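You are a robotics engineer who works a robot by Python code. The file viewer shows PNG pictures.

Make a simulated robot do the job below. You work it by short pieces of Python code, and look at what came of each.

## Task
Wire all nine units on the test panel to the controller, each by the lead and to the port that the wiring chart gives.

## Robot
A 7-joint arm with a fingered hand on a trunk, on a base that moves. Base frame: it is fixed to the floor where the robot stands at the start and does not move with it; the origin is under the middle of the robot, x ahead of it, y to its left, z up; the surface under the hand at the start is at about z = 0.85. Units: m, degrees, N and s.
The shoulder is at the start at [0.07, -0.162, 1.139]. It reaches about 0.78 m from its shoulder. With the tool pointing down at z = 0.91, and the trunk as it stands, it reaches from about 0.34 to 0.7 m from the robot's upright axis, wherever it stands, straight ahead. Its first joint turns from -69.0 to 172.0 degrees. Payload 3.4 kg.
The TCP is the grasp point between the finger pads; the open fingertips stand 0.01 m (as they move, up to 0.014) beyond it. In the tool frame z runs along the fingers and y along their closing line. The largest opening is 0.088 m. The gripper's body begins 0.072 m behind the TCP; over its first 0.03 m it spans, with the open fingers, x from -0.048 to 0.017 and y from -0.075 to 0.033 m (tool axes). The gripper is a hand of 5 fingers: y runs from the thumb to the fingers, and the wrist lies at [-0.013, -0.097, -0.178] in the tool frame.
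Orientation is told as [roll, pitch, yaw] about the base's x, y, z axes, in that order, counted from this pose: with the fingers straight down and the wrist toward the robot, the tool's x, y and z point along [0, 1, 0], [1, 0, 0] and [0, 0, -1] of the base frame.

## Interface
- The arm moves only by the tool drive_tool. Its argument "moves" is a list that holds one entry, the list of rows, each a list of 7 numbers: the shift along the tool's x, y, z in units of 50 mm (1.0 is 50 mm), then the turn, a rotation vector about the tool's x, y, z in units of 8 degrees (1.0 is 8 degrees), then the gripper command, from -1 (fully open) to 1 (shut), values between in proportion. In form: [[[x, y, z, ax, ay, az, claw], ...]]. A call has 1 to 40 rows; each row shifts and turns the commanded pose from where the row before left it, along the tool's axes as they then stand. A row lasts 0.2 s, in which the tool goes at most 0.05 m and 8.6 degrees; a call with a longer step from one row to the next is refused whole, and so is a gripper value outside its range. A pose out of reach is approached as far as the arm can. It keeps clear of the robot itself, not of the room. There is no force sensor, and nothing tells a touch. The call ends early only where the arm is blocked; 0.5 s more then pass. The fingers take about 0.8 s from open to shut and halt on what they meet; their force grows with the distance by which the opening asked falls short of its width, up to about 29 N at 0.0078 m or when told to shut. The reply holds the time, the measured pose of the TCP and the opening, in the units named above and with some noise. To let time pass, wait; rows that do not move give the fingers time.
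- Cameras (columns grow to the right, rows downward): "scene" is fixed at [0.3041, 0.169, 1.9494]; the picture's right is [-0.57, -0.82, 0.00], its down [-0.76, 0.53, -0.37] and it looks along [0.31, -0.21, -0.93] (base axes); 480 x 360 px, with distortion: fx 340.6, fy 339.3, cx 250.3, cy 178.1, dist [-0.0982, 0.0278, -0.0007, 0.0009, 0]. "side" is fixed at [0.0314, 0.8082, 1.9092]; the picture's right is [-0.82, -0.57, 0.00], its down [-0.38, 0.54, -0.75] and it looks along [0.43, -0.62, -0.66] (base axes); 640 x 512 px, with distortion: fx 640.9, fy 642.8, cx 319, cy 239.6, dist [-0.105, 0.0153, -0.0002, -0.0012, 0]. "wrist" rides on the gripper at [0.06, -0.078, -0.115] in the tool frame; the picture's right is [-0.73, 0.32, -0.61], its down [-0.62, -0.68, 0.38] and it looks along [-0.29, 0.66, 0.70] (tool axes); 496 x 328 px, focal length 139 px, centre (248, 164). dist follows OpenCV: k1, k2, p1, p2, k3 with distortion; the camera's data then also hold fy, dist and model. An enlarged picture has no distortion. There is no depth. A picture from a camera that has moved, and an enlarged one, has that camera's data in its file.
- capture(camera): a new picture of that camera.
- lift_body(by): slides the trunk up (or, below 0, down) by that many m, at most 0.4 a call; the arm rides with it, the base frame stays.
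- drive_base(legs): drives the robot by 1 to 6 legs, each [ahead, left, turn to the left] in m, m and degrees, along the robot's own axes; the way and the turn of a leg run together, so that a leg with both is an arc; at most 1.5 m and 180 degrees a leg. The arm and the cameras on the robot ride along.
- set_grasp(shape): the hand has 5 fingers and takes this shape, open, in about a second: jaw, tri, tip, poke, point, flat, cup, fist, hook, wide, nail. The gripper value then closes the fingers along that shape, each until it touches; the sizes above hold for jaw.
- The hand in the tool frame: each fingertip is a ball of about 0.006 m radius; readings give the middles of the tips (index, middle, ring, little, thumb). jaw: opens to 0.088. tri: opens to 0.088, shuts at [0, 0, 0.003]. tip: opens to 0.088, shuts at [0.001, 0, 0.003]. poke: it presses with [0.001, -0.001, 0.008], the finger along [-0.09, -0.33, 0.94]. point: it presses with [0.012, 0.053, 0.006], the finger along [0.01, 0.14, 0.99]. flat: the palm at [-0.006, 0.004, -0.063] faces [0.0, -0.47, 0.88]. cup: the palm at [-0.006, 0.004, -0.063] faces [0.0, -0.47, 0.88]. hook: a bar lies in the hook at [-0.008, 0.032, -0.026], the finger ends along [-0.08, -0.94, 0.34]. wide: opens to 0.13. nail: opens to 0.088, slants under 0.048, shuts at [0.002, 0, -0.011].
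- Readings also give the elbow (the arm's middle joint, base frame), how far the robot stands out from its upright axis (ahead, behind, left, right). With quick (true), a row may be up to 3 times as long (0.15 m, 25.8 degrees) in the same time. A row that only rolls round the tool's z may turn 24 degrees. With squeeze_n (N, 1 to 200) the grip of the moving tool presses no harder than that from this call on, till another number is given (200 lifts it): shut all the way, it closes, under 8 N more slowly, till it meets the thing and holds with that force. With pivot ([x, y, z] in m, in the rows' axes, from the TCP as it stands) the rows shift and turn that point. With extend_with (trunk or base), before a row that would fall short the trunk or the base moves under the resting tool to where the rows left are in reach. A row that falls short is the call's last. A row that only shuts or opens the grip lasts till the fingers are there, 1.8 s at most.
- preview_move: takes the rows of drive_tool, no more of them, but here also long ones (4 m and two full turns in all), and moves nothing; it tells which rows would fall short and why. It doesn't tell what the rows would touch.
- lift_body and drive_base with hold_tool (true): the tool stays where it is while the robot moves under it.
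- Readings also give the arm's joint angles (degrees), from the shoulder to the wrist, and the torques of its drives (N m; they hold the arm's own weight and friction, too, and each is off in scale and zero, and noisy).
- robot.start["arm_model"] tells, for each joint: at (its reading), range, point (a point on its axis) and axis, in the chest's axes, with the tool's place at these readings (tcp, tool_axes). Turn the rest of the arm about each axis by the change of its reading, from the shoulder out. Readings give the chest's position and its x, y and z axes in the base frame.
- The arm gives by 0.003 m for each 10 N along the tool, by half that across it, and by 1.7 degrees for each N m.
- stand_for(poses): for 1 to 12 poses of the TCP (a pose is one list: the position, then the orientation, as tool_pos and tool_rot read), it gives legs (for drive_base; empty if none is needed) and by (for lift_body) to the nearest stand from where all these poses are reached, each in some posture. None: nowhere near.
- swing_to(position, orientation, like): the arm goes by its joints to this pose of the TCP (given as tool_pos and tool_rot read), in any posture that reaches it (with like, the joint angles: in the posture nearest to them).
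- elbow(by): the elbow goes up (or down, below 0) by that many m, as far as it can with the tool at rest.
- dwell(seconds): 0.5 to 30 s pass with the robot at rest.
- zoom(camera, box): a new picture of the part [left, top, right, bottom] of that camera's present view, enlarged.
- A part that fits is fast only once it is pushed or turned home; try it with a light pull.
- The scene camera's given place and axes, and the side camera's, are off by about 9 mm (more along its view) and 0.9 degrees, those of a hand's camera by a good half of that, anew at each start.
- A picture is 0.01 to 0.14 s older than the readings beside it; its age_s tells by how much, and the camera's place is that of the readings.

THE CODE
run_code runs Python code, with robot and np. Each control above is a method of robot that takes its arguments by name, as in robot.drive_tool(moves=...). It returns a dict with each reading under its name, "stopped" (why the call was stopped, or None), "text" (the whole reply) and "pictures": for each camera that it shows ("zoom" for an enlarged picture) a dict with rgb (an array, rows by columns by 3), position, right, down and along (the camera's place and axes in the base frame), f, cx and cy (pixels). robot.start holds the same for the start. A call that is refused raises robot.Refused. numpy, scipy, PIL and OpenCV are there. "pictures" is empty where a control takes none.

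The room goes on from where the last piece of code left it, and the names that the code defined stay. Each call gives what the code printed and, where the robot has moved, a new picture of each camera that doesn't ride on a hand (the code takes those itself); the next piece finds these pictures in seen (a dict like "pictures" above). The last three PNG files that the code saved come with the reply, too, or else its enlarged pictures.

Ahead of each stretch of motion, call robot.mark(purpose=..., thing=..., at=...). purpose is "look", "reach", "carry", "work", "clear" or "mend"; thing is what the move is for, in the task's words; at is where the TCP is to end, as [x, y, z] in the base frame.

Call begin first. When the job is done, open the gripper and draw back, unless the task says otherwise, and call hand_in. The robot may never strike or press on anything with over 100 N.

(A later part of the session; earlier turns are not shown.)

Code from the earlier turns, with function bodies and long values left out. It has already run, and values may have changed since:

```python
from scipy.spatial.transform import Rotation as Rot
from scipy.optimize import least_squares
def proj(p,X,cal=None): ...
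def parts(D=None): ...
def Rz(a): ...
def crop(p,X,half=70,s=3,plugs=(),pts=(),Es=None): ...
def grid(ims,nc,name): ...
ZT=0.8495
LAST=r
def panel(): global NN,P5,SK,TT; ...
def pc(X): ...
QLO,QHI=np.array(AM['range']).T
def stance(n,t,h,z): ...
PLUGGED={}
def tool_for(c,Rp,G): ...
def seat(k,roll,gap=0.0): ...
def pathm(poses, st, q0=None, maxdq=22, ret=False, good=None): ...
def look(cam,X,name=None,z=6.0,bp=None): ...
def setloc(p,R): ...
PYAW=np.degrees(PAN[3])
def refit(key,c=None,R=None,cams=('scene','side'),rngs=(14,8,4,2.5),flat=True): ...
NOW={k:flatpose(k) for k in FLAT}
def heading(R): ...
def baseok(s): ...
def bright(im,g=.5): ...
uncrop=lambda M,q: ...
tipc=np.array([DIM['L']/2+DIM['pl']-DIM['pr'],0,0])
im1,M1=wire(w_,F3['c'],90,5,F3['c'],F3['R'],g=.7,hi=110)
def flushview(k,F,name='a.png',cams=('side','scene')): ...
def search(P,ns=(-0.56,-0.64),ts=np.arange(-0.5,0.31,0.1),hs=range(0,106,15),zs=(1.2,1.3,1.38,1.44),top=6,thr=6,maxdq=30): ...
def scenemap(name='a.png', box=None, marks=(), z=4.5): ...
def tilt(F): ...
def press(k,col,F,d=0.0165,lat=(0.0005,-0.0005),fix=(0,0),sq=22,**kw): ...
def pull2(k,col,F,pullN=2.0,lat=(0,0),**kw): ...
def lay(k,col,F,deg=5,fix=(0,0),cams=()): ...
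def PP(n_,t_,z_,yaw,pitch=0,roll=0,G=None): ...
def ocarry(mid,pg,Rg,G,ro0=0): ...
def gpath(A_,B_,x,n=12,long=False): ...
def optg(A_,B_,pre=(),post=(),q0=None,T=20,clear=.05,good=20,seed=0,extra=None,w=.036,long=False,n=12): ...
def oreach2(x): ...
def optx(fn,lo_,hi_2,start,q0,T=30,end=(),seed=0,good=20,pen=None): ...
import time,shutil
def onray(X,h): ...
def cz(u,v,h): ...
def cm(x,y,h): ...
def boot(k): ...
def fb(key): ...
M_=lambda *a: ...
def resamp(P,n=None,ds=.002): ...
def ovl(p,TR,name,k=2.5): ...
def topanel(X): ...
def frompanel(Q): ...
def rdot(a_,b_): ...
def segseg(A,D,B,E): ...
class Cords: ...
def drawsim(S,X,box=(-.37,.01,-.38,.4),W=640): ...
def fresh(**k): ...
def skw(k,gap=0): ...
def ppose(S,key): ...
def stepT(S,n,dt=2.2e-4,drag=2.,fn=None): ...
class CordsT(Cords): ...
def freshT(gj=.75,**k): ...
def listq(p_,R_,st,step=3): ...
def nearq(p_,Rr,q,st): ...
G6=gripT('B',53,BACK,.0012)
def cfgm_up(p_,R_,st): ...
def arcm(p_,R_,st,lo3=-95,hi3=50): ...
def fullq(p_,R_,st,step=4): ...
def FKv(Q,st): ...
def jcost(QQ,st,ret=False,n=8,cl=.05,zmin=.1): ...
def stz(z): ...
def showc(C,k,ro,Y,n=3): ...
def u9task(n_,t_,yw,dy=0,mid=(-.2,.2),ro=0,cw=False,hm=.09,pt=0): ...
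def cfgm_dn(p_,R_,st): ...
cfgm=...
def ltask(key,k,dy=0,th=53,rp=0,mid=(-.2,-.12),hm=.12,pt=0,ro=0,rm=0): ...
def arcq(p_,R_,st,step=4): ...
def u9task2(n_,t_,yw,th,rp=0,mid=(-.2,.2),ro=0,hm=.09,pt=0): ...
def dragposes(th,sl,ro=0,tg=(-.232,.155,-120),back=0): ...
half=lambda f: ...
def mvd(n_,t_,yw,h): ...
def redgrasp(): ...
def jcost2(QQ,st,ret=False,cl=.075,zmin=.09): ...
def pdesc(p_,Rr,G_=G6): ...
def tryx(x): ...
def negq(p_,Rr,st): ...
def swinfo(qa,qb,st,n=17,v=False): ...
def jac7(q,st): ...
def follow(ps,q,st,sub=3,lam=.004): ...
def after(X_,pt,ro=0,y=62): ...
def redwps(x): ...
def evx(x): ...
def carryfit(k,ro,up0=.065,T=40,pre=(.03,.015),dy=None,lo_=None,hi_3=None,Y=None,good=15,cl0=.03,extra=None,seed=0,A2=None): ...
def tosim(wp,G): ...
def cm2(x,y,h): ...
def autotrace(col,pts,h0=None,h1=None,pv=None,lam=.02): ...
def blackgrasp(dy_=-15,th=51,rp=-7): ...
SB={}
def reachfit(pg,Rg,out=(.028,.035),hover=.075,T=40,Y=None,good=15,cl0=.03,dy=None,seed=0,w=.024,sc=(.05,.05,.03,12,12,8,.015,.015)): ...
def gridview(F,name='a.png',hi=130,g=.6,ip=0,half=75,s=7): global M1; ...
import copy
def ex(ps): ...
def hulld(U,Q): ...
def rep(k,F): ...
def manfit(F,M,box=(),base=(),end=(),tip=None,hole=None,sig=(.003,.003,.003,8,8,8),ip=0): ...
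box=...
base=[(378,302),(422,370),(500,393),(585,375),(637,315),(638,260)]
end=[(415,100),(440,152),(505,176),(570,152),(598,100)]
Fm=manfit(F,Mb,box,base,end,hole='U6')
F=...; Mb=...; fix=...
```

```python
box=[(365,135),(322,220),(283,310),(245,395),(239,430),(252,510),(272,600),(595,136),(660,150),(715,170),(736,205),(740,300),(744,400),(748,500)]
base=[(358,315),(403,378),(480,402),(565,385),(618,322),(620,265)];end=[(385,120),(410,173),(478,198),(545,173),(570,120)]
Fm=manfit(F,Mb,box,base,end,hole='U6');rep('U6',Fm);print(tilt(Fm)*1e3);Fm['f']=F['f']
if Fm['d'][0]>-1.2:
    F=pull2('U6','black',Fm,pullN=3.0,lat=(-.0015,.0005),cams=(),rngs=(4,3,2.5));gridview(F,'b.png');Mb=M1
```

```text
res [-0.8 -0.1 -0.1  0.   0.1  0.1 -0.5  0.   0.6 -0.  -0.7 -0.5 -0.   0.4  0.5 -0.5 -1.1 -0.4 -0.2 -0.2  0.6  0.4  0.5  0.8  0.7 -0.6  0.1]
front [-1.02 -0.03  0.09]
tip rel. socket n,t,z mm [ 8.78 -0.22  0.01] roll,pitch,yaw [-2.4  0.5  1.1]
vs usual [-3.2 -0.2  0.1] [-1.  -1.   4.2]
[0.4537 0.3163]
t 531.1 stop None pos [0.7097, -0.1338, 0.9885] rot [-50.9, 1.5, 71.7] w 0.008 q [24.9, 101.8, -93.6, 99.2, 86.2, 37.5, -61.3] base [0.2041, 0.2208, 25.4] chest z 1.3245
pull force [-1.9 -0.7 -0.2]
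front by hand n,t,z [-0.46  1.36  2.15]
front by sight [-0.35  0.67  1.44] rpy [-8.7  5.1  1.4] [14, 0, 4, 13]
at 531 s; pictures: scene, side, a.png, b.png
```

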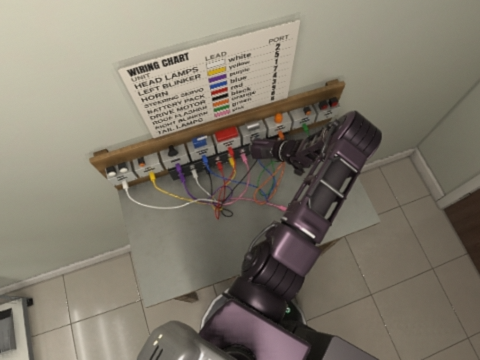

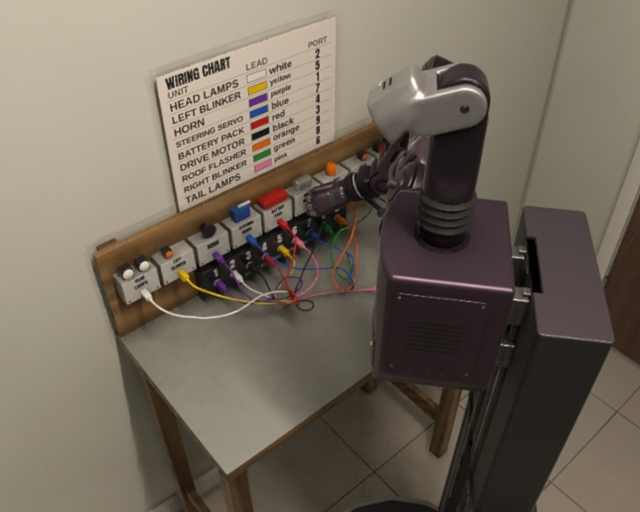

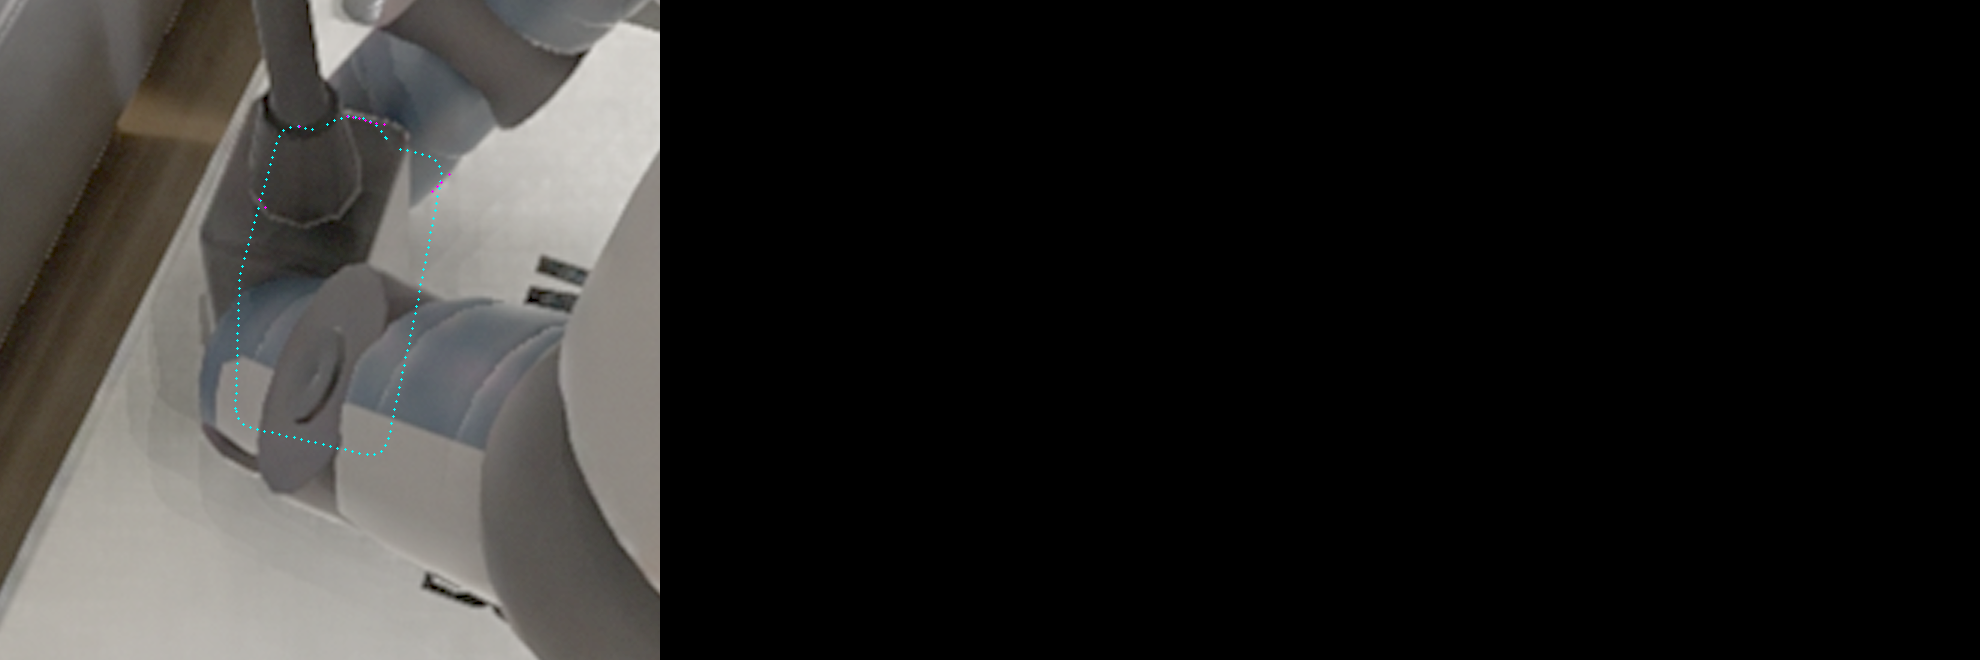

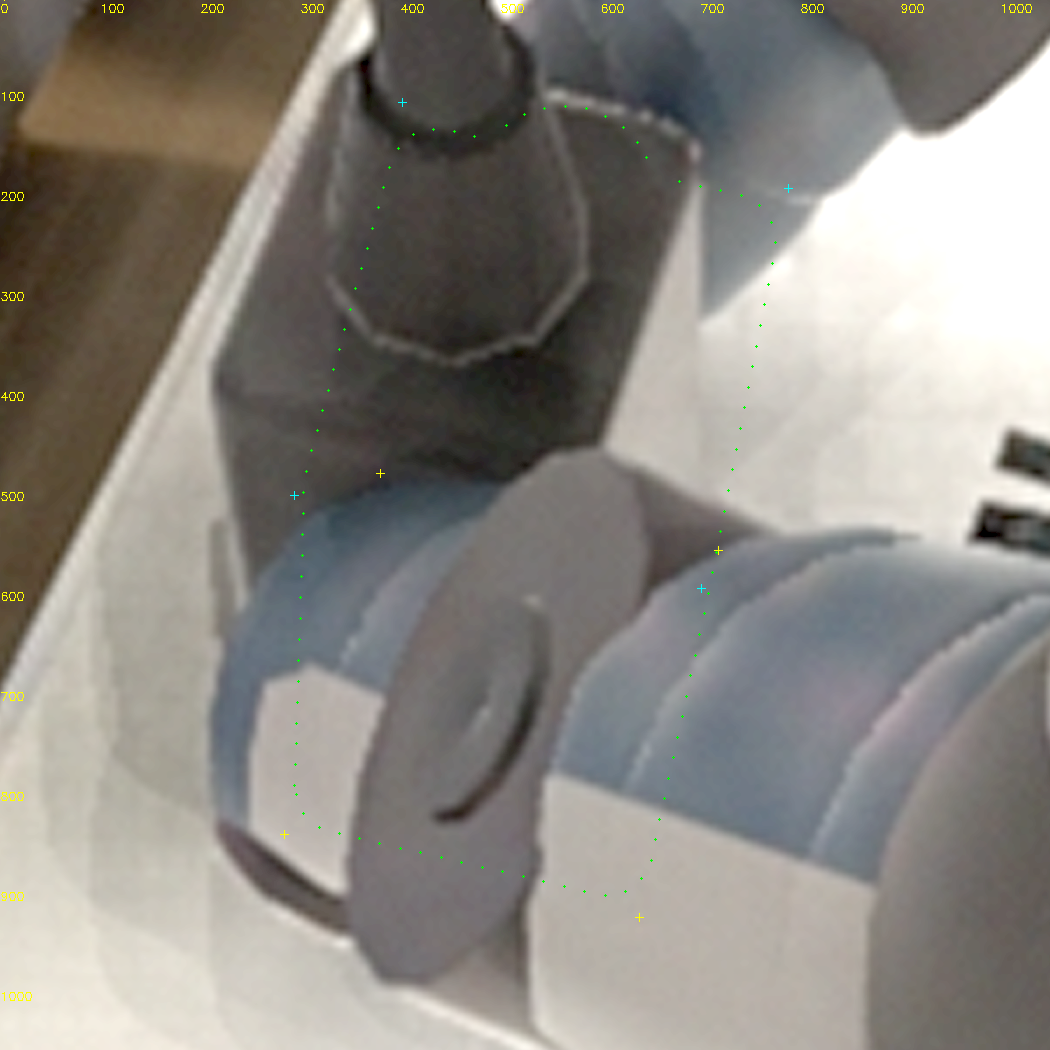

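```python
box=[(325,90),(285,180),(245,270),(207,360),(203,395),(218,480),(238,580),(545,95),(610,108),(670,125),(688,160),(690,260),(692,360),(694,460)]
base=[(320,272),(365,338),(440,362),(522,340),(573,278),(572,220)];end=[(345,80),(372,135),(440,160),(505,135),(528,82)]
F['c'],F['R']=seat('U6',-2,0.0005)
Fm=manfit(F,Mb,box,base,end,hole='U6');rep('U6',Fm);flushview('U6',Fm,'a.png')
```

```text
res [-1.2 -0.7 -0.1  0.2  0.1 -0.2 -0.8  0.   0.5  0.5 -0.6 -0.5 -0.2  0.2  0.1 -0.6 -0.9 -0.9 -0.5 -0.6  0.9  0.5  0.7  0.9  0.5 -0.9  0.4]
front [-0.76 -0.23  0.13]
tip rel. socket n,t,z mm [ 9.04 -0.28  0.11] roll,pitch,yaw [-3.9  0.1  0.3]
vs usual [-0.6 -0.2  0.9] [-2.4 -1.   3.6]
at 531 s; pictures: a.png
```

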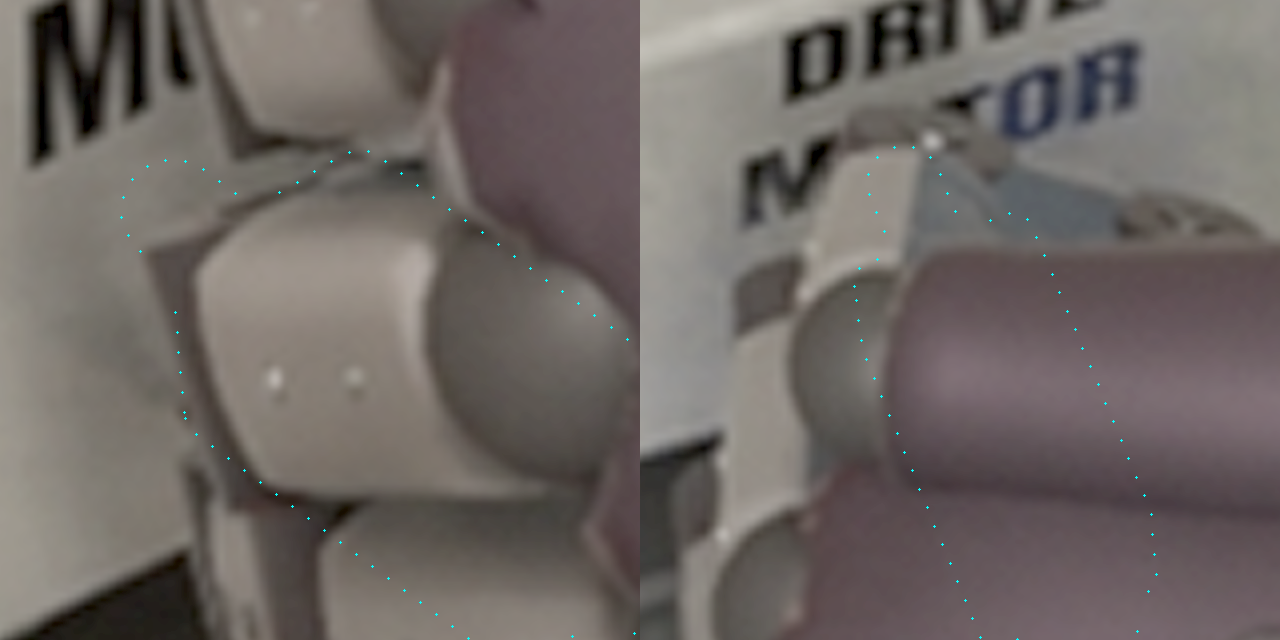

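```python
PLUGGED['U6']='black';setloc(*F['tool'])
print(NOW[('pink',0)])
scenemap('a.png',(-0.40,0.05,-0.42,0.42))
```

```text
(array([ 0.5114, -0.0961,  0.8584]), array([[-0.7855,  0.6189,  0.    ],
       [-0.6189, -0.7855, -0.    ],
       [-0.    ,  0.    ,  1.    ]]))
at 531 s; pictures: a.png
```

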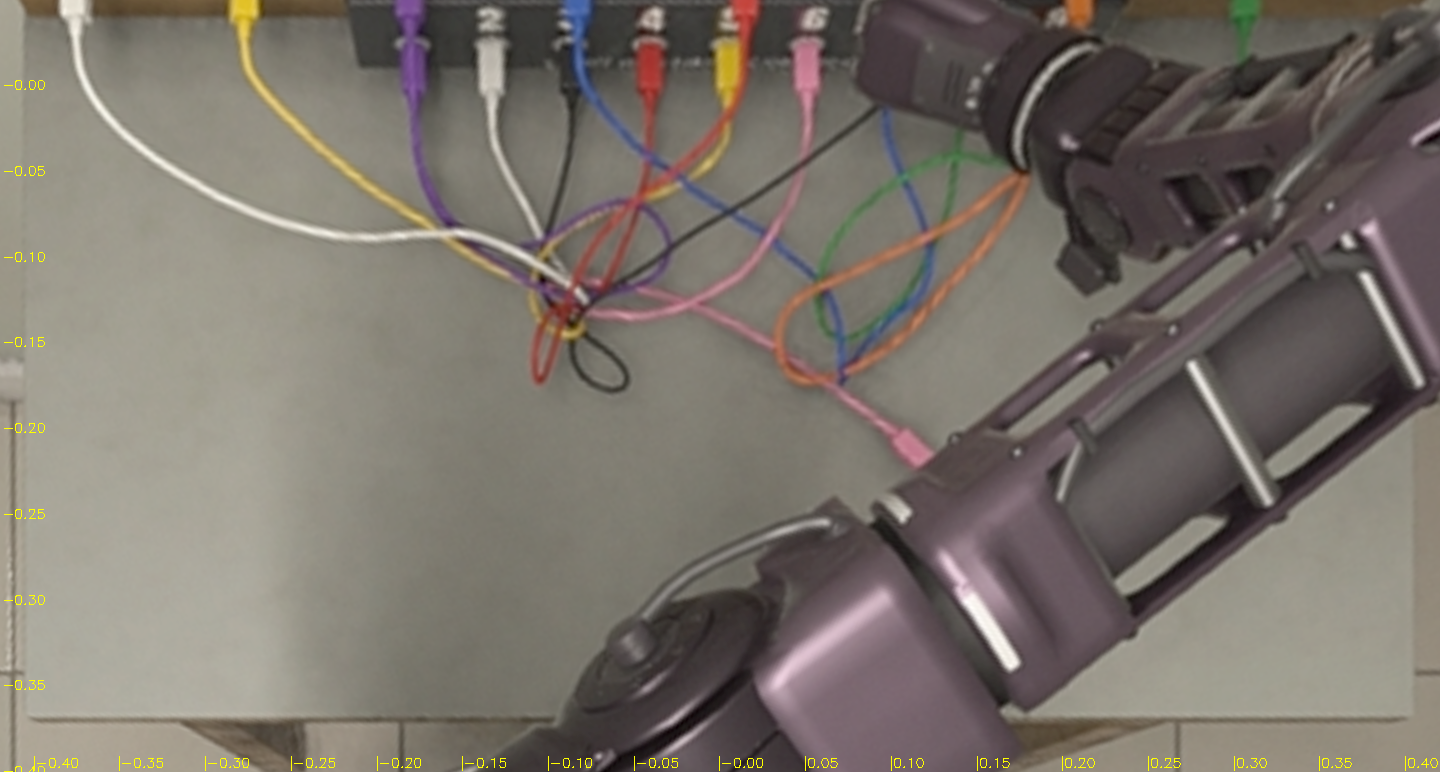

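```python
Xh=P5+NN*(-.125)+TT*(-.085);Xh[2]=ZT+.03
print(pc(Xh))
ps=[look('scene',Xh,z=6),look('side',Xh,z=6)]
grid([bright(crop(ps[0],Xh,160,3),.8),bright(crop(ps[1],Xh,160,3),.8)],2,'a.png')
c0=P5+NN*(-.218)+TT*.113;c0[2]=ZT+.006
grid(refit(('pink',0),c0,Rz(PYAW-130)),2,'b.png')
```

```text
[-0.125  -0.085   0.8828]
('pink', 0) n,t,z [-0.2152  0.112   0.859 ] rpy [   1.5    0.5 -148.7] rel yaw -134 moved 3.0 [58, 52]
at 531 s; pictures: a.png, b.png
```

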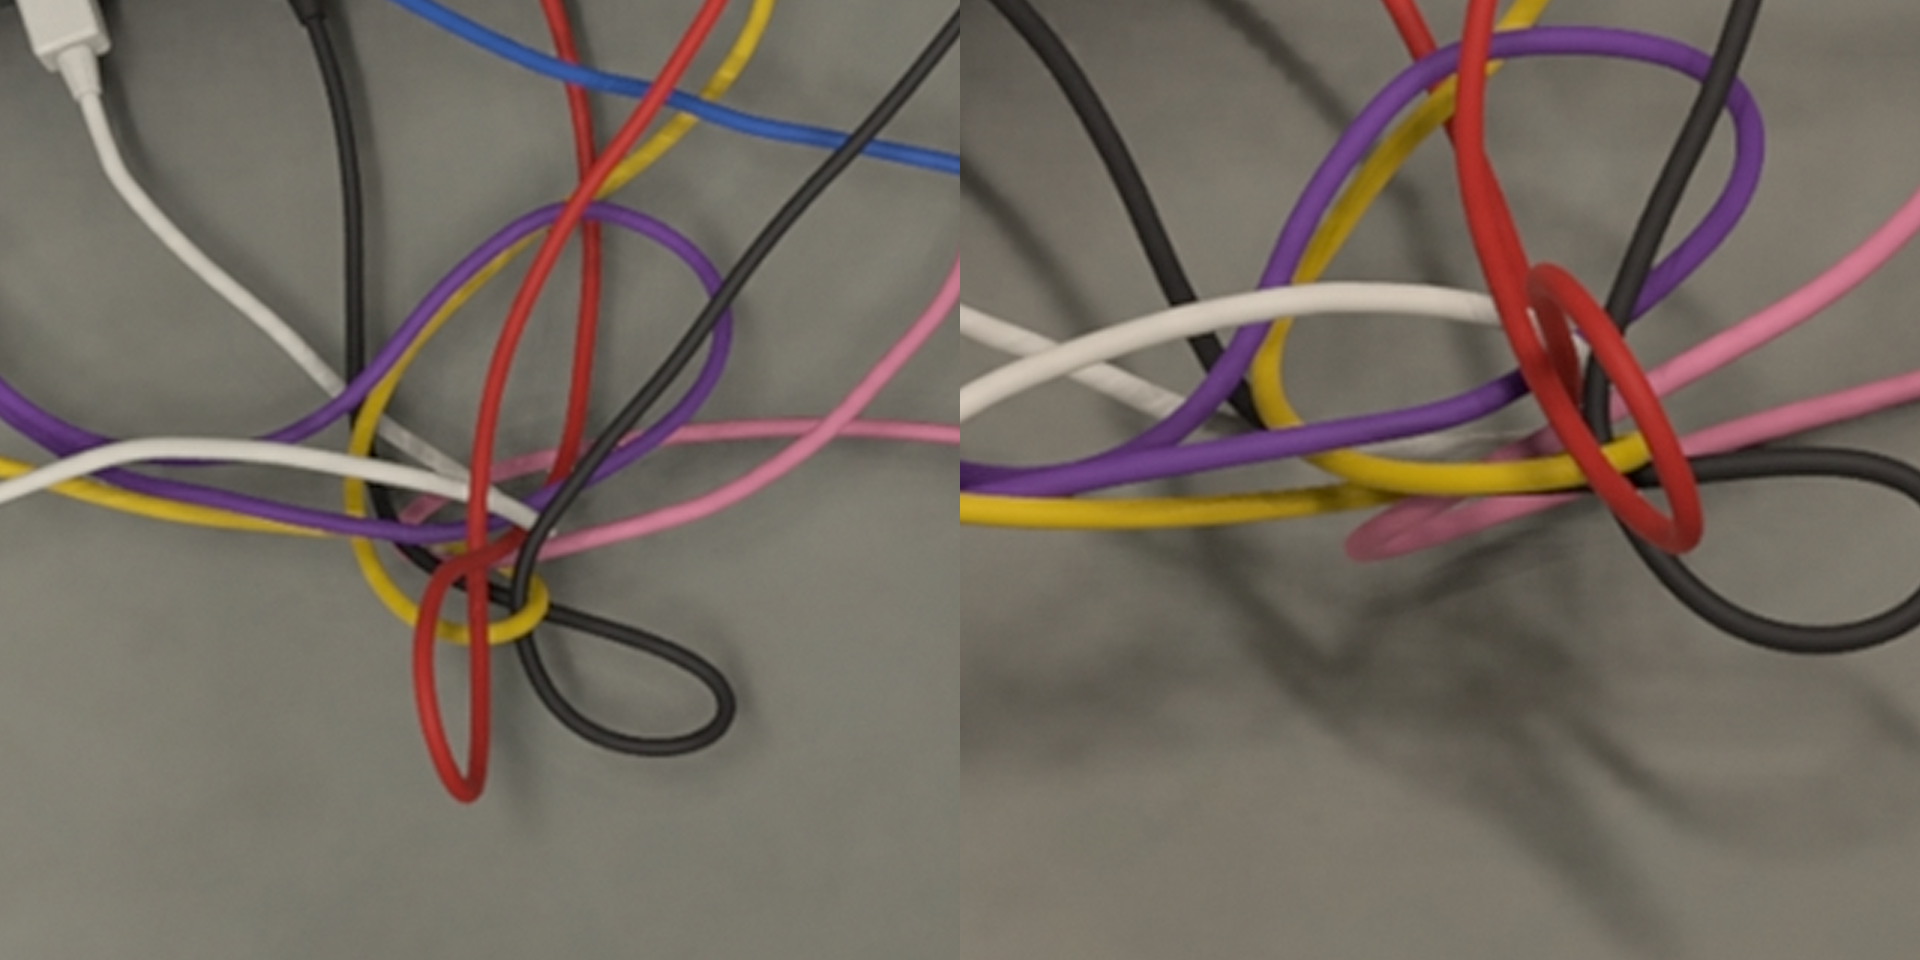

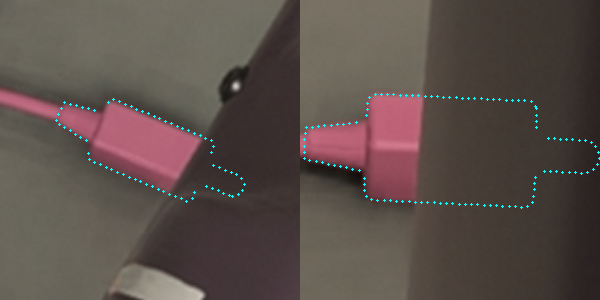

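```python
S=copy.deepcopy(SB['plan']);lg=[];sn=[]
print(S.X[S.plug[('pink',0)]].round(3))
t0=time.time()
S.move(('pink',0),[(-.215,.112,.04,-134),(-.225,.14,.08,-110),(-.2,.2,.11,-75),(-.14,.28,.14,-35),(-.075,.34,.145,0),skw('U9',.019),skw('U9')],log=lg,snap=sn);print(time.time()-t0,np.round(lg,2).T);SP=S
grid([drawsim(S,x) for x in (sn[0::2]+sn[-1:])[-6:]],3,'a.png')
```

```text
[[-0.205  0.08   0.006]
 [-0.212  0.087  0.006]
 [-0.231  0.104  0.006]]
20.034675121307373 [[0.16 0.14 0.15 0.19 0.24 0.24 0.25 0.33 0.42 0.41 0.41]
 [0.13 0.13 0.15 0.18 0.24 0.19 0.25 0.31 0.29 0.41 0.35]]
at 531 s; pictures: a.png
```

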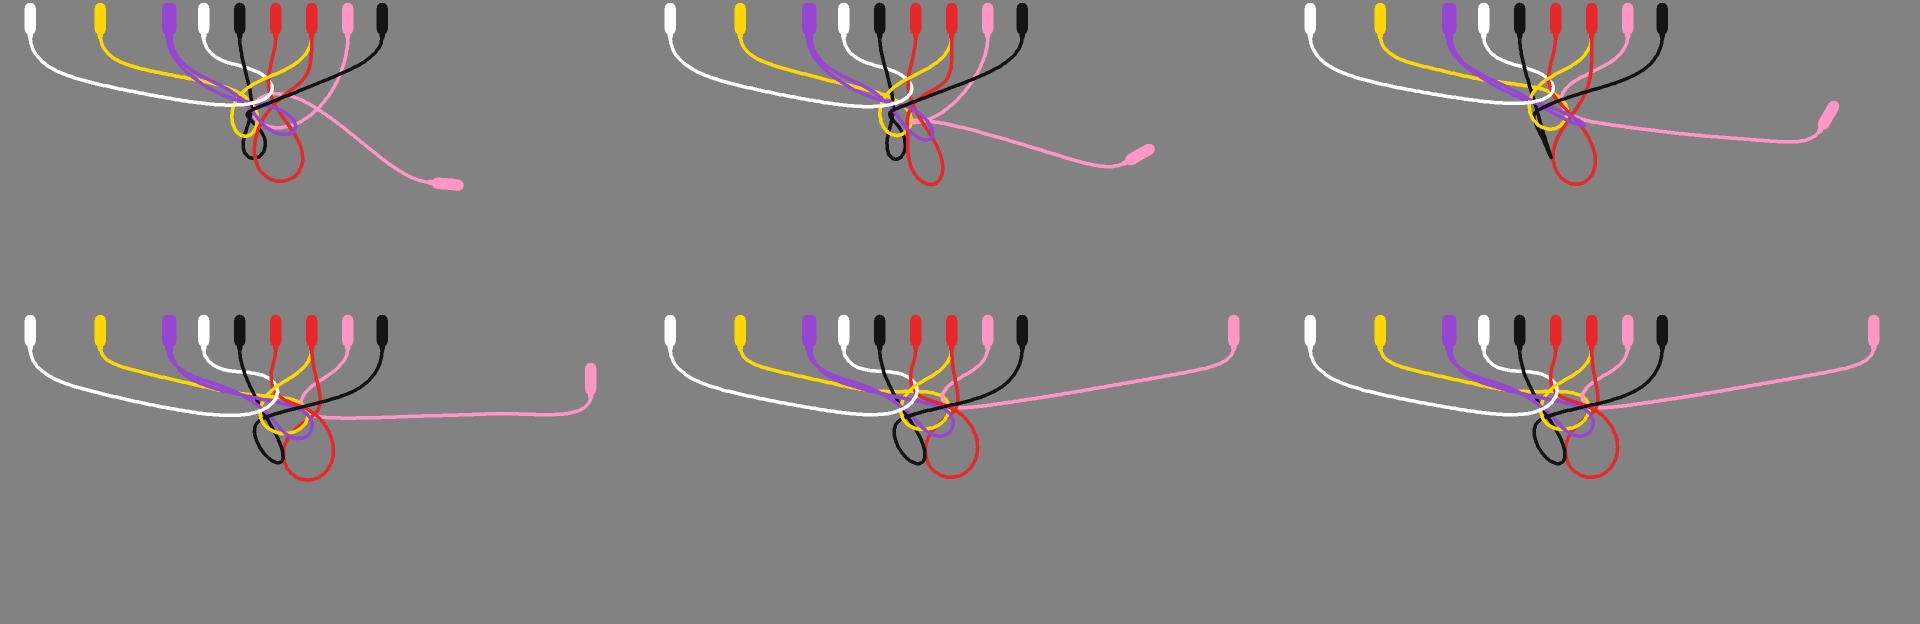

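```python
n_,t_,yw=-.2152,.112,-134
t0=time.time()
P=u9task(n_,t_,yw,8,mid=(-.18,.2),pt=0,ro=0,hm=.14)
print(len(P))
o=search(P,ns=(-.58,-.65,-.72,-.79),ts=np.arange(-.1,.71,.1),hs=range(20,141,20),zs=(1.25,1.33,1.42),top=14,thr=5)
print(time.time()-t0)
for m,n,t,h,z in o:
    b,qs=pathm(P,stance(n,t,h,z),maxdq=30,ret=True);print(m,n,t,h,z,qs[0].round(),qs[-1].round())
```

```text
12
1.2414023876190186
14 -0.79 0.2 80 1.25 [  62.   23.  120.   52. -148.  -67.   46.] [ -47.   50.  101.   33.   97.  -66. -142.]
8 -0.72 0.3 100 1.25 [  62.   32.  129.   59. -149.  -68.   49.] [ -44.   21.  117.   69.   81.  -68. -122.]
8 -0.72 0.2 80 1.33 [  56.   15.  128.   53.   31.   63. -123.] [ -31.   32.  106.   54.   80.  -71. -142.]
6 -0.72 0.1 80 1.25 [  67.   17.  129.   88.   33.   38. -142.] [ -60.   42.  104.   27.  112.  -75. -153.]
5 -0.72 0.2 100 1.25 [  50.   27.  122.   77. -123.  -60.   27.] [ -58.   26.  124.   39.   94.  -73. -143.]
at 531 s; pictures: none, as the robot has not moved
```

```python
print(QLO,QHI)
a_=PP(n_,t_,ZT+.006,yw+5,0,0,G6)
res=[]
for n in (-.58,-.65,-.72,-.8):
  for t in np.arange(-.6,.71,.1):
    if not baseok((n-.001,t)):continue
    for h in range(-90,141,15):
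      for z in (1.15,1.25,1.33,1.42):
        Q,m=cfgm(*a_,stance(n,t,h,z))
        if Q is None:continue
        Q=Q.reshape(-1,7);m=m.ravel()
        for fam,k in (('up',Q[:,2]<-30),('mid',np.abs(Q[:,2])<=30),('down',Q[:,2]>30)):
            if k.any() and m[k].max()>8:res.append((fam,round(m[k].max()),n,round(t,1),h,z,Q[k][m[k].argmax()].round().astype(int).tolist()))
for fam in('up','mid','down'):
    r=sorted([x for x in res if x[0]==fam],key=lambda x:-x[1]);print(fam,len(r))
    for x in r[:12]:print(x)
print('near');
for x in sorted(res,key=lambda x:abs(x[3]+.124)*200+abs(x[4]-40)+abs(x[2]+.6)*200)[:15]:print(x)
print(LAST['trunk travel left (down, up)'])
```

```text
[ -66.  -23. -147.    2. -164.  -81. -172.] [170. 147. 147. 144. 164.  81. 172.]
up 355
('up', 47, -0.65, np.float64(-0.5), 45, 1.15, [-14, 100, -95, 68, 58, -26, 97])
('up', 46, -0.58, np.float64(-0.1), 105, 1.42, [-20, 48, -101, 59, 100, -31, 123])
('up', 46, -0.58, np.float64(0.1), 120, 1.33, [-10, 74, -101, 89, 110, -35, 122])
('up', 45, -0.58, np.float64(-0.6), 30, 1.15, [-17, 97, -81, 57, 52, -25, 86])
('up', 45, -0.58, np.float64(-0.0), 120, 1.42, [-20, 48, -102, 58, -54, 31, -73])
('up', 45, -0.8, np.float64(-0.1), 90, 1.15, [-20, 100, -100, 76, 117, -36, 76])
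('up', 44, -0.58, np.float64(-0.1), 105, 1.33, [-22, 65, -103, 88, -108, 27, -30])
('up', 44, -0.58, np.float64(-0.0), 120, 1.33, [-22, 65, -103, 87, -78, 21, -50])
('up', 44, -0.65, np.float64(0.1), 120, 1.33, [-17, 72, -101, 73, -50, 37, -83])
('up', 43, -0.65, np.float64(-0.3), 75, 1.33, [-23, 68, -99, 61, 72, -30, 120])
('up', 43, -0.65, np.float64(-0.0), 105, 1.33, [-10, 74, -104, 81, 101, -37, 118])
('up', 43, -0.72, np.float64(-0.4), 60, 1.15, [-23, 98, -97, 69, 81, -23, 92])
mid 129
('mid', 34, -0.58, np.float64(-0.6), 15, 1.15, [-28, 95, -29, 63, 39, -47, 60])
('mid', 30, -0.58, np.float64(-0.6), -15, 1.15, [45, 20, 29, 51, -49, -51, -18])
('mid', 27, -0.65, np.float64(-0.6), 15, 1.15, [21, 72, -29, 39, 19, -54, 26])
('mid', 27, -0.65, np.float64(-0.5), 0, 1.25, [32, 23, 27, 47, -54, -54, 7])
('mid', 27, -0.65, np.float64(-0.4), 0, 1.33, [28, 10, 30, 46, -72, -54, 23])
('mid', 26, -0.58, np.float64(-0.6), 15, 1.25, [2, 67, -28, 38, 15, -45, 44])
('mid', 25, -0.65, np.float64(-0.5), 30, 1.25, [-24, 78, -28, 55, 32, -56, 66])
('mid', 23, -0.65, np.float64(-0.1), 105, 1.42, [-43, 37, -30, 35, 68, -54, 93])
('mid', 23, -0.72, np.float64(-0.5), 0, 1.15, [51, 24, 27, 38, -61, -58, 0])
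('mid', 22, -0.58, np.float64(-0.6), 0, 1.25, [30, 52, -27, 34, -6, -49, 29])
('mid', 22, -0.65, np.float64(-0.5), -15, 1.15, [47, 6, 27, 56, -62, -59, -11])
('mid', 22, -0.65, np.float64(-0.4), 45, 1.33, [-33, 67, -30, 55, 32, -59, 83])
down 514
('down', 51, -0.58, np.float64(-0.6), 15, 1.15, [48, 35, 96, 63, -54, -30, -62])
('down', 46, -0.65, np.float64(-0.5), 30, 1.15, [46, 34, 101, 74, -60, -34, -56])
('down', 46, -0.72, np.float64(-0.4), 30, 1.25, [45, 23, 100, 60, -100, -29, -6])
('down', 45, -0.72, np.float64(-0.4), 30, 1.15, [63, 22, 102, 78, -91, -25, -37])
('down', 45, -0.8, np.float64(-0.3), 45, 1.15, [59, 30, 102, 69, -109, -35, -12])
('down', 44, -0.58, np.float64(-0.6), 0, 1.15, [49, 21, 73, 61, -60, -36, -45])
('down', 44, -0.72, np.float64(-0.3), 45, 1.33, [28, 21, 103, 56, -98, -36, 14])
('down', 44, -0.72, np.float64(-0.3), 75, 1.15, [119, 84, 103, 81, 81, -13, 112])
('down', 44, -0.72, np.float64(0.1), 120, 1.15, [117, 85, 103, 88, -15, 30, -125])
('down', 43, -0.65, np.float64(-0.5), 15, 1.25, [34, 22, 75, 55, -72, -36, -13])
('down', 43, -0.65, np.float64(-0.5), 30, 1.25, [18, 32, 88, 55, -60, -38, -15])
('down', 43, -0.65, np.float64(-0.5), 60, 1.15, [121, 97, 97, 55, 64, -4, 119])
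near
('down', 10, -0.58, np.float64(-0.1), 45, 1.15, [86, -13, 132, 134, -35, -3, -85])
('down', 11, -0.58, np.float64(-0.1), 45, 1.25, [70, -12, 136, 117, -152, -4, 45])
('down', 11, -0.58, np.float64(-0.1), 45, 1.33, [58, -11, 136, 100, 14, 12, -113])
('down', 14, -0.58, np.float64(-0.1), 45, 1.42, [43, -9, 131, 74, 18, 26, -108])
('down', 8, -0.58, np.float64(-0.1), 30, 1.42, [50, -15, 135, 68, -12, 33, -89])
('mid', 8, -0.65, np.float64(-0.1), 45, 1.15, [-58, 134, -13, 121, 81, -73, 122])
('down', 18, -0.65, np.float64(-0.1), 45, 1.15, [90, -5, 129, 121, -5, 8, -123])
('down', 15, -0.65, np.float64(-0.1), 45, 1.25, [72, -6, 132, 105, 16, 13, -130])
('down', 17, -0.65, np.float64(-0.1), 45, 1.33, [58, -6, 129, 87, 23, 22, -127])
('up', 9, -0.65, np.float64(-0.1), 45, 1.42, [46, 42, -135, 58, 74, -72, 111])
('down', 22, -0.65, np.float64(-0.1), 45, 1.42, [42, -1, 125, 58, 23, 36, -115])
('down', 9, -0.65, np.float64(-0.1), 30, 1.33, [66, -14, 135, 81, -11, 29, -102])
('down', 16, -0.65, np.float64(-0.1), 30, 1.42, [49, -6, 131, 50, -4, 44, -101])
('down', 17, -0.58, np.float64(-0.1), 60, 1.25, [53, -6, 128, 119, -72, -23, -26])
('down', 16, -0.58, np.float64(-0.1), 60, 1.33, [44, -7, 129, 101, -95, -22, 7])
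[-0.811, 0.129]
at 531 s; pictures: none, as the robot has not moved
```

```python
def fm(pose,st,fam):
    Q,m=cfgm(*pose,st)
    if Q is None:return -99,None
    Q=Q.reshape(-1,7);m=m.ravel();k=Q[:,2]<-30 if fam=='up' else Q[:,2]>30
    if not k.any():return -99,None
    return m[k].max(),Q[k][m[k].argmax()].round().astype(int).tolist()
res=[];resU=[];t0=time.time()
ends={ro:tool_for(*seat('U9',ro,0),G6) for ro in(-20,0,20)}
for n in (-.58,-.65,-.72,-.8):
  for t in np.arange(-.3,.71,.1):
    if not baseok((n-.001,t)):continue
    for h in range(0,151,10):
        e=max((fm(ends[ro],stance(n,t,h,z),'up')+(z,ro) for z in(1.15,1.25,1.33,1.42) for ro in ends),key=lambda x:x[0])
        if e[0]<5:continue
        s=max((fm(a_,stance(n,t,h,z),'up')+(z,) for z in(1.15,1.25,1.33,1.42)),key=lambda x:x[0])
        res.append((round(min(e[0],s[0])),n,round(t,1),h,s,e));resU.append((round(e[0]),n,round(t,1),h,e))
res.sort(key=lambda x:-x[0]);print(time.time()-t0)
for x in res[:10]:print(x)
for h in range(0,151,20):
    r=sorted([x for x in resU if x[3]==h and x[0]>20],key=lambda x:x[2]);print(h,r[:2])
```

```text
6.702981233596802
(16, -0.72, np.float64(0.0), 70, (np.float64(16.3678055095653), [-50, 125, -35, 107, 96, -62, 109], 1.15), (np.float64(19.15757281159142), [75, 127, -123, 33, 5, 62, 10], 1.15, -20))
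(12, -0.65, np.float64(0.1), 80, (np.float64(16.157698239765637), [-50, 126, -30, 117, 104, -63, 121], 1.15), (np.float64(12.452870668172494), [-51, 64, -74, 46, -68, -69, 141], 1.42, -20))
(12, -0.72, np.float64(0.1), 80, (np.float64(14.427121166433267), [-52, 125, -33, 102, 109, -64, 104], 1.15), (np.float64(12.394307525345539), [100, 135, -133, 27, 7, 66, 11], 1.25, 0))
(12, -0.72, np.float64(0.2), 90, (np.float64(11.745846500397306), [-54, 123, -31, 91, 120, -69, 98], 1.15), (np.float64(21.286669960860138), [-44, 62, -85, 34, 119, 60, -26], 1.42, -20))
(11, -0.58, np.float64(-0.1), 60, (np.float64(15.699369790340825), [34, 52, -131, 75, 72, -65, 132], 1.42), (np.float64(11.222238397485114), [61, 136, -133, 53, 27, 66, -12], 1.15, -20))
(11, -0.65, np.float64(-0.1), 50, (np.float64(11.273446303822993), [42, 46, -132, 60, 74, -70, 113], 1.42), (np.float64(18.626684534133886), [67, 120, -111, 43, 1, 62, 6], 1.15, -20))
(11, -0.65, np.float64(0.0), 60, (np.float64(11.028130749672982), [45, 43, -136, 59, 88, -70, 114], 1.42), (np.float64(20.977685202375653), [28, 126, -124, 73, 61, 58, -25], 1.15, -20))
(11, -0.65, np.float64(0.0), 70, (np.float64(16.45746537934926), [-47, 124, -34, 122, 88, -65, 126], 1.15), (np.float64(10.81594491698479), [53, 136, -135, 63, 41, 56, -14], 1.15, -20))
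(11, -0.72, np.float64(0.0), 60, (np.float64(11.032756683491996), [39, 38, -133, 30, 97, -70, 91], 1.42), (np.float64(27.02372275444216), [49, 119, -117, 49, 30, 54, 0], 1.15, -20))
(10, -0.58, np.float64(-0.1), 50, (np.float64(10.08118604306992), [43, 45, -137, 75, 71, -71, 129], 1.42), (np.float64(19.125849918069434), [44, 128, -123, 64, 38, 61, -18], 1.15, -20))
0 [(46, -0.58, np.float64(-0.1), 0, (np.float64(46.42044076750747), [64, 66, -95, 59, -23, 35, 11], 1.33, -20)), (31, -0.65, np.float64(-0.1), 0, (np.float64(30.75503805453127), [100, 59, -116, 50, -31, 50, 32], 1.15, -20))]
20 [(46, -0.58, np.float64(-0.1), 20, (np.float64(45.973089855709816), [39, 100, -78, 74, -2, 35, 1], 1.25, -20)), (37, -0.65, np.float64(-0.1), 20, (np.float64(36.68380219937893), [72, 85, -101, 52, -18, 44, 13], 1.25, -20))]
40 [(28, -0.58, np.float64(-0.1), 40, (np.float64(28.474551017990393), [43, 112, -119, 67, 44, 52, -29], 1.25, -20)), (26, -0.65, np.float64(-0.1), 40, (np.float64(26.2099980753176), [52, 113, -94, 53, 1, 55, 8], 1.15, -20))]
60 [(21, -0.65, np.float64(0.0), 60, (np.float64(20.977685202375653), [28, 126, -124, 73, 61, 58, -25], 1.15, -20)), (27, -0.72, np.float64(0.0), 60, (np.float64(27.02372275444216), [49, 119, -117, 49, 30, 54, 0], 1.15, -20))]
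80 [(26, -0.72, np.float64(0.2), 80, (np.float64(26.26014458767245), [-40, 75, -73, 49, -70, -54, 141], 1.42, -20)), (25, -0.8, np.float64(0.2), 80, (np.float64(24.90942073534461), [44, 122, -121, 56, 43, 40, 4], 1.15, -20))]
100 [(21, -0.72, np.float64(0.3), 100, (np.float64(21.108001421957113), [-42, 67, -90, 49, 131, 60, -30], 1.42, -20)), (22, -0.65, np.float64(0.4), 100, (np.float64(22.05676741587945), [8, 117, -125, 109, -54, -58, 124], 1.25, -20))]
120 [(22, -0.65, np.float64(0.5), 120, (np.float64(22.12809951984356), [-42, 76, -85, 75, -30, -59, 140], 1.42, -20)), (24, -0.72, np.float64(0.5), 120, (np.float64(23.69280684143564), [-42, 67, -90, 47, 140, 46, -22], 1.42, -20))]
140 [(22, -0.58, np.float64(0.6), 140, (np.float64(21.87441623950076), [-39, 71, -96, 80, -18, -58, 150], 1.42, -20)), (28, -0.58, np.float64(0.7), 140, (np.float64(28.116011276410944), [-35, 78, -89, 73, -16, -42, 144], 1.42, -20))]
at 531 s; pictures: none, as the robot has not moved
```

```python
def pathms(seq,q0=None,maxdq=30,good=None,allend=False):
    prev=None;hist=[]
    for (p,R),st in seq:
        Q,m=cfgm(p,R,st)
        if Q is None:return -99,len(hist)
        Q=Q.reshape(-1,7);m=m.ravel();k=m>0;Q,m=Q[k],m[k]
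        if len(Q)==0:return -99,len(hist)
        if prev is None:v=m.copy() if q0 is None else np.where(np.abs(Q-q0).max(1)<maxdq,m,-99);cost=np.zeros(len(Q)) if q0 is None else np.abs(Q-q0).sum(1);bp=None
        else:
            D=np.abs(Q[:,None]-prev[0][None]);V=np.minimum(np.where(D.max(-1)<maxdq,prev[1][None],-99),m[:,None]);Cc=prev[2][None]+np.sqrt((D**2).sum(-1))
            bp=(np.minimum(V,good or 999)-1e-3*Cc).argmax(1);ii=np.arange(len(Q));v=V[ii,bp];cost=Cc[ii,bp]
        k=v>0
        if not k.any():return -99,len(hist)
        prev=(Q[k],v[k],cost[k]);hist.append((Q[k],None if bp is None else bp[k]))
    i=(np.minimum(prev[1],good or 999)-1e-3*prev[2]).argmax();b=prev[1][i];qs=[]
    for Q,bp in hist[::-1]:
        qs.append(Q[i])
        if bp is not None:i=bp[i]
    return b,np.array(qs[::-1])
def two(P,i,A,B,k=None):
    A=np.array(A);B=np.array(B);k=k or int(max(abs(B[2]-A[2])/10,np.linalg.norm((B-A)[[0,1,3]])/.05))+1
    return [(x[:2],list(A)) for x in P[:i+1]]+[(P[i][:2],list(A+(B-A)*s)) for s in np.linspace(0,1,k+1)[1:]]+[(x[:2],list(B)) for x in P[i+1:]]
P=u9task(n_,t_,yw,5,mid=(-.2,.2),pt=0,ro=0,hm=.15)
print([round(heading(x[1])) for x in P])
# how far the carry gets from each pick stand, and how far back from each socket stand
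SA=[(n,round(t,1),h,z) for n in(-.58,-.65,-.72,-.8) for t in np.arange(-.4,.51,.1) for h in range(-15,136,15) for z in(1.15,1.25,1.33,1.42) if baseok((n-.001,t))]
def reachlen(P,st,thr=18,maxdq=30):
    prev=None;out={}
    for i,x in enumerate(P):
        Q,m=cfgm(x[0],x[1],st)
        if Q is None:break
        Q=Q.reshape(-1,7)[m.ravel()>thr]
        if prev is not None and len(Q):Q=Q[(np.abs(Q[:,None]-prev[None]).max(-1)<maxdq).any(1)]
        if not len(Q):break
        prev=Q
        for fam,k in(('up',Q[:,2]<-20),('down',Q[:,2]>20)):
            if k.any():out[fam]=i
    return out
t0=time.time();RA={s:reachlen(P,stance(*s)) for s in SA};RB={s:reachlen(P[::-1],stance(*s)) for s in SA};print(time.time()-t0)
for fam in('up','down'):
    print(fam,'pick',sorted([(v[fam],tuple(map(float,s))) for s,v in RA.items() if fam in v],reverse=True)[:14])
    print(fam,'sock',sorted([(v[fam],tuple(map(float,s))) for s,v in RB.items() if fam in v],reverse=True)[:14])
```

```text
[-101, -98, -85, -72, -59, -46, -33, -20, -7, 6, 19, 28, 28]
8.460188150405884
up pick [(7, (-0.65, -0.3, 30.0, 1.42)), (7, (-0.65, -0.4, 30.0, 1.15)), (6, (-0.65, -0.3, 45.0, 1.42)), (6, (-0.65, -0.3, 45.0, 1.15)), (6, (-0.65, -0.4, 0.0, 1.25)), (6, (-0.72, -0.2, 60.0, 1.15)), (6, (-0.72, -0.3, 45.0, 1.15)), (6, (-0.72, -0.3, 15.0, 1.33)), (6, (-0.8, -0.2, 60.0, 1.15)), (5, (-0.65, -0.0, 135.0, 1.33)), (5, (-0.65, -0.4, 45.0, 1.15)), (5, (-0.65, -0.4, 0.0, 1.33)), (5, (-0.65, -0.4, -15.0, 1.25)), (5, (-0.72, -0.0, 120.0, 1.25))]
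up sock [(6, (-0.58, -0.0, 15.0, 1.42)), (6, (-0.58, -0.0, 0.0, 1.42)), (6, (-0.65, 0.1, 15.0, 1.42)), (5, (-0.58, 0.1, 0.0, 1.42)), (5, (-0.58, 0.1, -15.0, 1.42)), (5, (-0.58, -0.0, -15.0, 1.33)), (5, (-0.65, 0.2, 15.0, 1.42)), (5, (-0.65, 0.1, 30.0, 1.42)), (5, (-0.65, 0.1, 0.0, 1.42)), (5, (-0.65, 0.1, 0.0, 1.33)), (5, (-0.65, -0.0, 15.0, 1.33)), (5, (-0.65, -0.0, 0.0, 1.33)), (5, (-0.72, 0.2, 30.0, 1.42)), (5, (-0.72, 0.2, 15.0, 1.42))]
down pick [(9, (-0.8, -0.0, 75.0, 1.33)), (9, (-0.8, -0.0, 75.0, 1.25)), (9, (-0.8, -0.0, 60.0, 1.33)), (9, (-0.8, -0.1, 45.0, 1.33)), (9, (-0.8, -0.1, 45.0, 1.25)), (8, (-0.65, -0.2, 45.0, 1.42)), (8, (-0.65, -0.3, 30.0, 1.25)), (8, (-0.72, -0.1, 75.0, 1.33)), (8, (-0.72, -0.2, 60.0, 1.33)), (8, (-0.72, -0.2, 45.0, 1.33)), (8, (-0.72, -0.2, 45.0, 1.25)), (8, (-0.72, -0.2, 30.0, 1.33)), (8, (-0.72, -0.3, 15.0, 1.25)), (8, (-0.8, -0.0, 90.0, 1.33))]
down sock [(9, (-0.8, 0.3, 75.0, 1.33)), (8, (-0.72, 0.5, 120.0, 1.33)), (8, (-0.72, 0.5, 105.0, 1.33)), (8, (-0.72, 0.5, 90.0, 1.33)), (8, (-0.72, 0.4, 90.0, 1.42)), (8, (-0.8, 0.5, 105.0, 1.25)), (8, (-0.8, 0.4, 90.0, 1.33)), (8, (-0.8, 0.4, 75.0, 1.33)), (7, (-0.72, 0.5, 105.0, 1.42)), (7, (-0.72, 0.5, 90.0, 1.42)), (7, (-0.8, 0.5, 105.0, 1.33)), (7, (-0.8, 0.5, 90.0, 1.33)), (7, (-0.8, 0.5, 75.0, 1.33)), (6, (-0.72, 0.4, 105.0, 1.42))]
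at 531 s; pictures: none, as the robot has not moved
```

```python
As=[s for s,v in RA.items() if v.get('up',0)>=5];Bs=[s for s,v in RB.items() if v.get('up',0)>=4]
print(len(As),len(Bs));out=[];t0=time.time()
for A in As:
    for B in Bs:
        for i in range(12-RB[B]['up'],RA[A]['up']+2):
            b,qs=pathms(two(P,i,stance(*A),stance(*B)))
            if b>10 and qs[0][2]<0:out.append((round(b),tuple(map(float,A)),tuple(map(float,B)),i,qs[0].round().astype(int).tolist(),qs[-1].round().astype(int).tolist()))
    if time.time()-t0>150:break
out.sort(reverse=True);print(time.time()-t0)
for x in out[:20]:print(x)
```

```text
21 77
17.995511531829834
(19, (-0.65, -0.3, 45.0, 1.42), (-0.58, -0.0, 0.0, 1.42), 6, [16, 54, -107, 40, 59, -54, 97], [34, 47, -51, 44, -34, 47, 10])
(18, (-0.65, -0.3, 45.0, 1.42), (-0.65, 0.1, 15.0, 1.42), 6, [16, 54, -107, 40, 59, -54, 97], [21, 49, -32, 52, -45, 36, 21])
(18, (-0.65, -0.4, 30.0, 1.15), (-0.58, 0.1, -15.0, 1.42), 7, [-39, 115, -40, 96, 53, -58, 97], [53, 31, -87, 54, -20, 27, 11])
(18, (-0.65, -0.4, 30.0, 1.15), (-0.58, -0.0, 0.0, 1.42), 7, [-39, 115, -40, 96, 53, -58, 97], [33, 46, -46, 44, -39, 48, 12])
(18, (-0.65, -0.4, 30.0, 1.15), (-0.58, -0.0, 0.0, 1.42), 6, [-39, 115, -40, 96, 53, -58, 97], [34, 47, -51, 44, -34, 47, 10])
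(18, (-0.65, -0.4, 30.0, 1.15), (-0.58, -0.0, -15.0, 1.33), 7, [-39, 115, -40, 96, 53, -58, 97], [72, 42, -108, 56, -1, 37, 8])
(18, (-0.65, -0.4, 30.0, 1.15), (-0.65, 0.2, 15.0, 1.42), 7, [-39, 115, -40, 96, 53, -58, 97], [31, 51, -58, 67, -31, 14, 21])
(18, (-0.65, -0.4, 30.0, 1.15), (-0.65, 0.1, 15.0, 1.42), 7, [-39, 115, -40, 96, 53, -58, 97], [21, 49, -32, 52, -45, 36, 21])
(18, (-0.65, -0.4, 30.0, 1.15), (-0.65, 0.1, 0.0, 1.42), 7, [-39, 115, -40, 96, 53, -58, 97], [48, 35, -72, 38, -23, 36, 10])
(18, (-0.65, -0.4, 30.0, 1.15), (-0.65, -0.0, 15.0, 1.33), 7, [-39, 115, -40, 96, 53, -58, 97], [21, 60, -21, 51, -48, 51, 28])
(18, (-0.65, -0.4, 30.0, 1.15), (-0.65, -0.0, 0.0, 1.33), 7, [-39, 115, -40, 96, 53, -58, 97], [59, 48, -79, 39, -21, 48, 17])
(18, (-0.65, -0.4, 30.0, 1.15), (-0.72, 0.2, 30.0, 1.42), 7, [-39, 115, -40, 96, 53, -58, 97], [21, 51, -31, 47, -36, 29, 20])
(18, (-0.65, -0.4, 30.0, 1.15), (-0.72, 0.2, 15.0, 1.42), 7, [-39, 115, -40, 96, 53, -58, 97], [47, 37, -69, 32, -18, 31, 11])
(18, (-0.65, -0.4, 30.0, 1.15), (-0.72, -0.0, 30.0, 1.25), 7, [-39, 115, -40, 96, 53, -58, 97], [70, 80, -114, 35, 18, 57, 9])
(17, (-0.65, -0.4, 30.0, 1.15), (-0.58, 0.1, 0.0, 1.42), 7, [-39, 115, -40, 96, 53, -58, 97], [29, 47, -51, 67, -48, 27, 27])
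(17, (-0.65, -0.4, 30.0, 1.15), (-0.58, -0.0, 15.0, 1.42), 7, [-39, 115, -40, 96, 53, -58, 97], [3, 52, -7, 52, -47, 50, 15])
(16, (-0.65, -0.3, 45.0, 1.42), (-0.58, -0.0, 15.0, 1.42), 6, [16, 54, -107, 40, 59, -54, 97], [3, 52, -7, 52, -47, 50, 15])
(15, (-0.65, -0.4, 30.0, 1.15), (-0.8, 0.1, 45.0, 1.15), 7, [-39, 115, -40, 96, 53, -58, 97], [38, 91, -56, 37, -13, 53, 33])
(14, (-0.72, -0.3, 45.0, 1.15), (-0.58, -0.0, 0.0, 1.42), 6, [-38, 114, -45, 93, 66, -57, 96], [34, 47, -51, 44, -34, 47, 10])
(12, (-0.72, -0.2, 60.0, 1.15), (-0.58, 0.1, 0.0, 1.42), 7, [-32, 115, -60, 102, 72, -55, 106], [29, 47, -51, 67, -48, 27, 27])
at 531 s; pictures: none, as the robot has not moved
```

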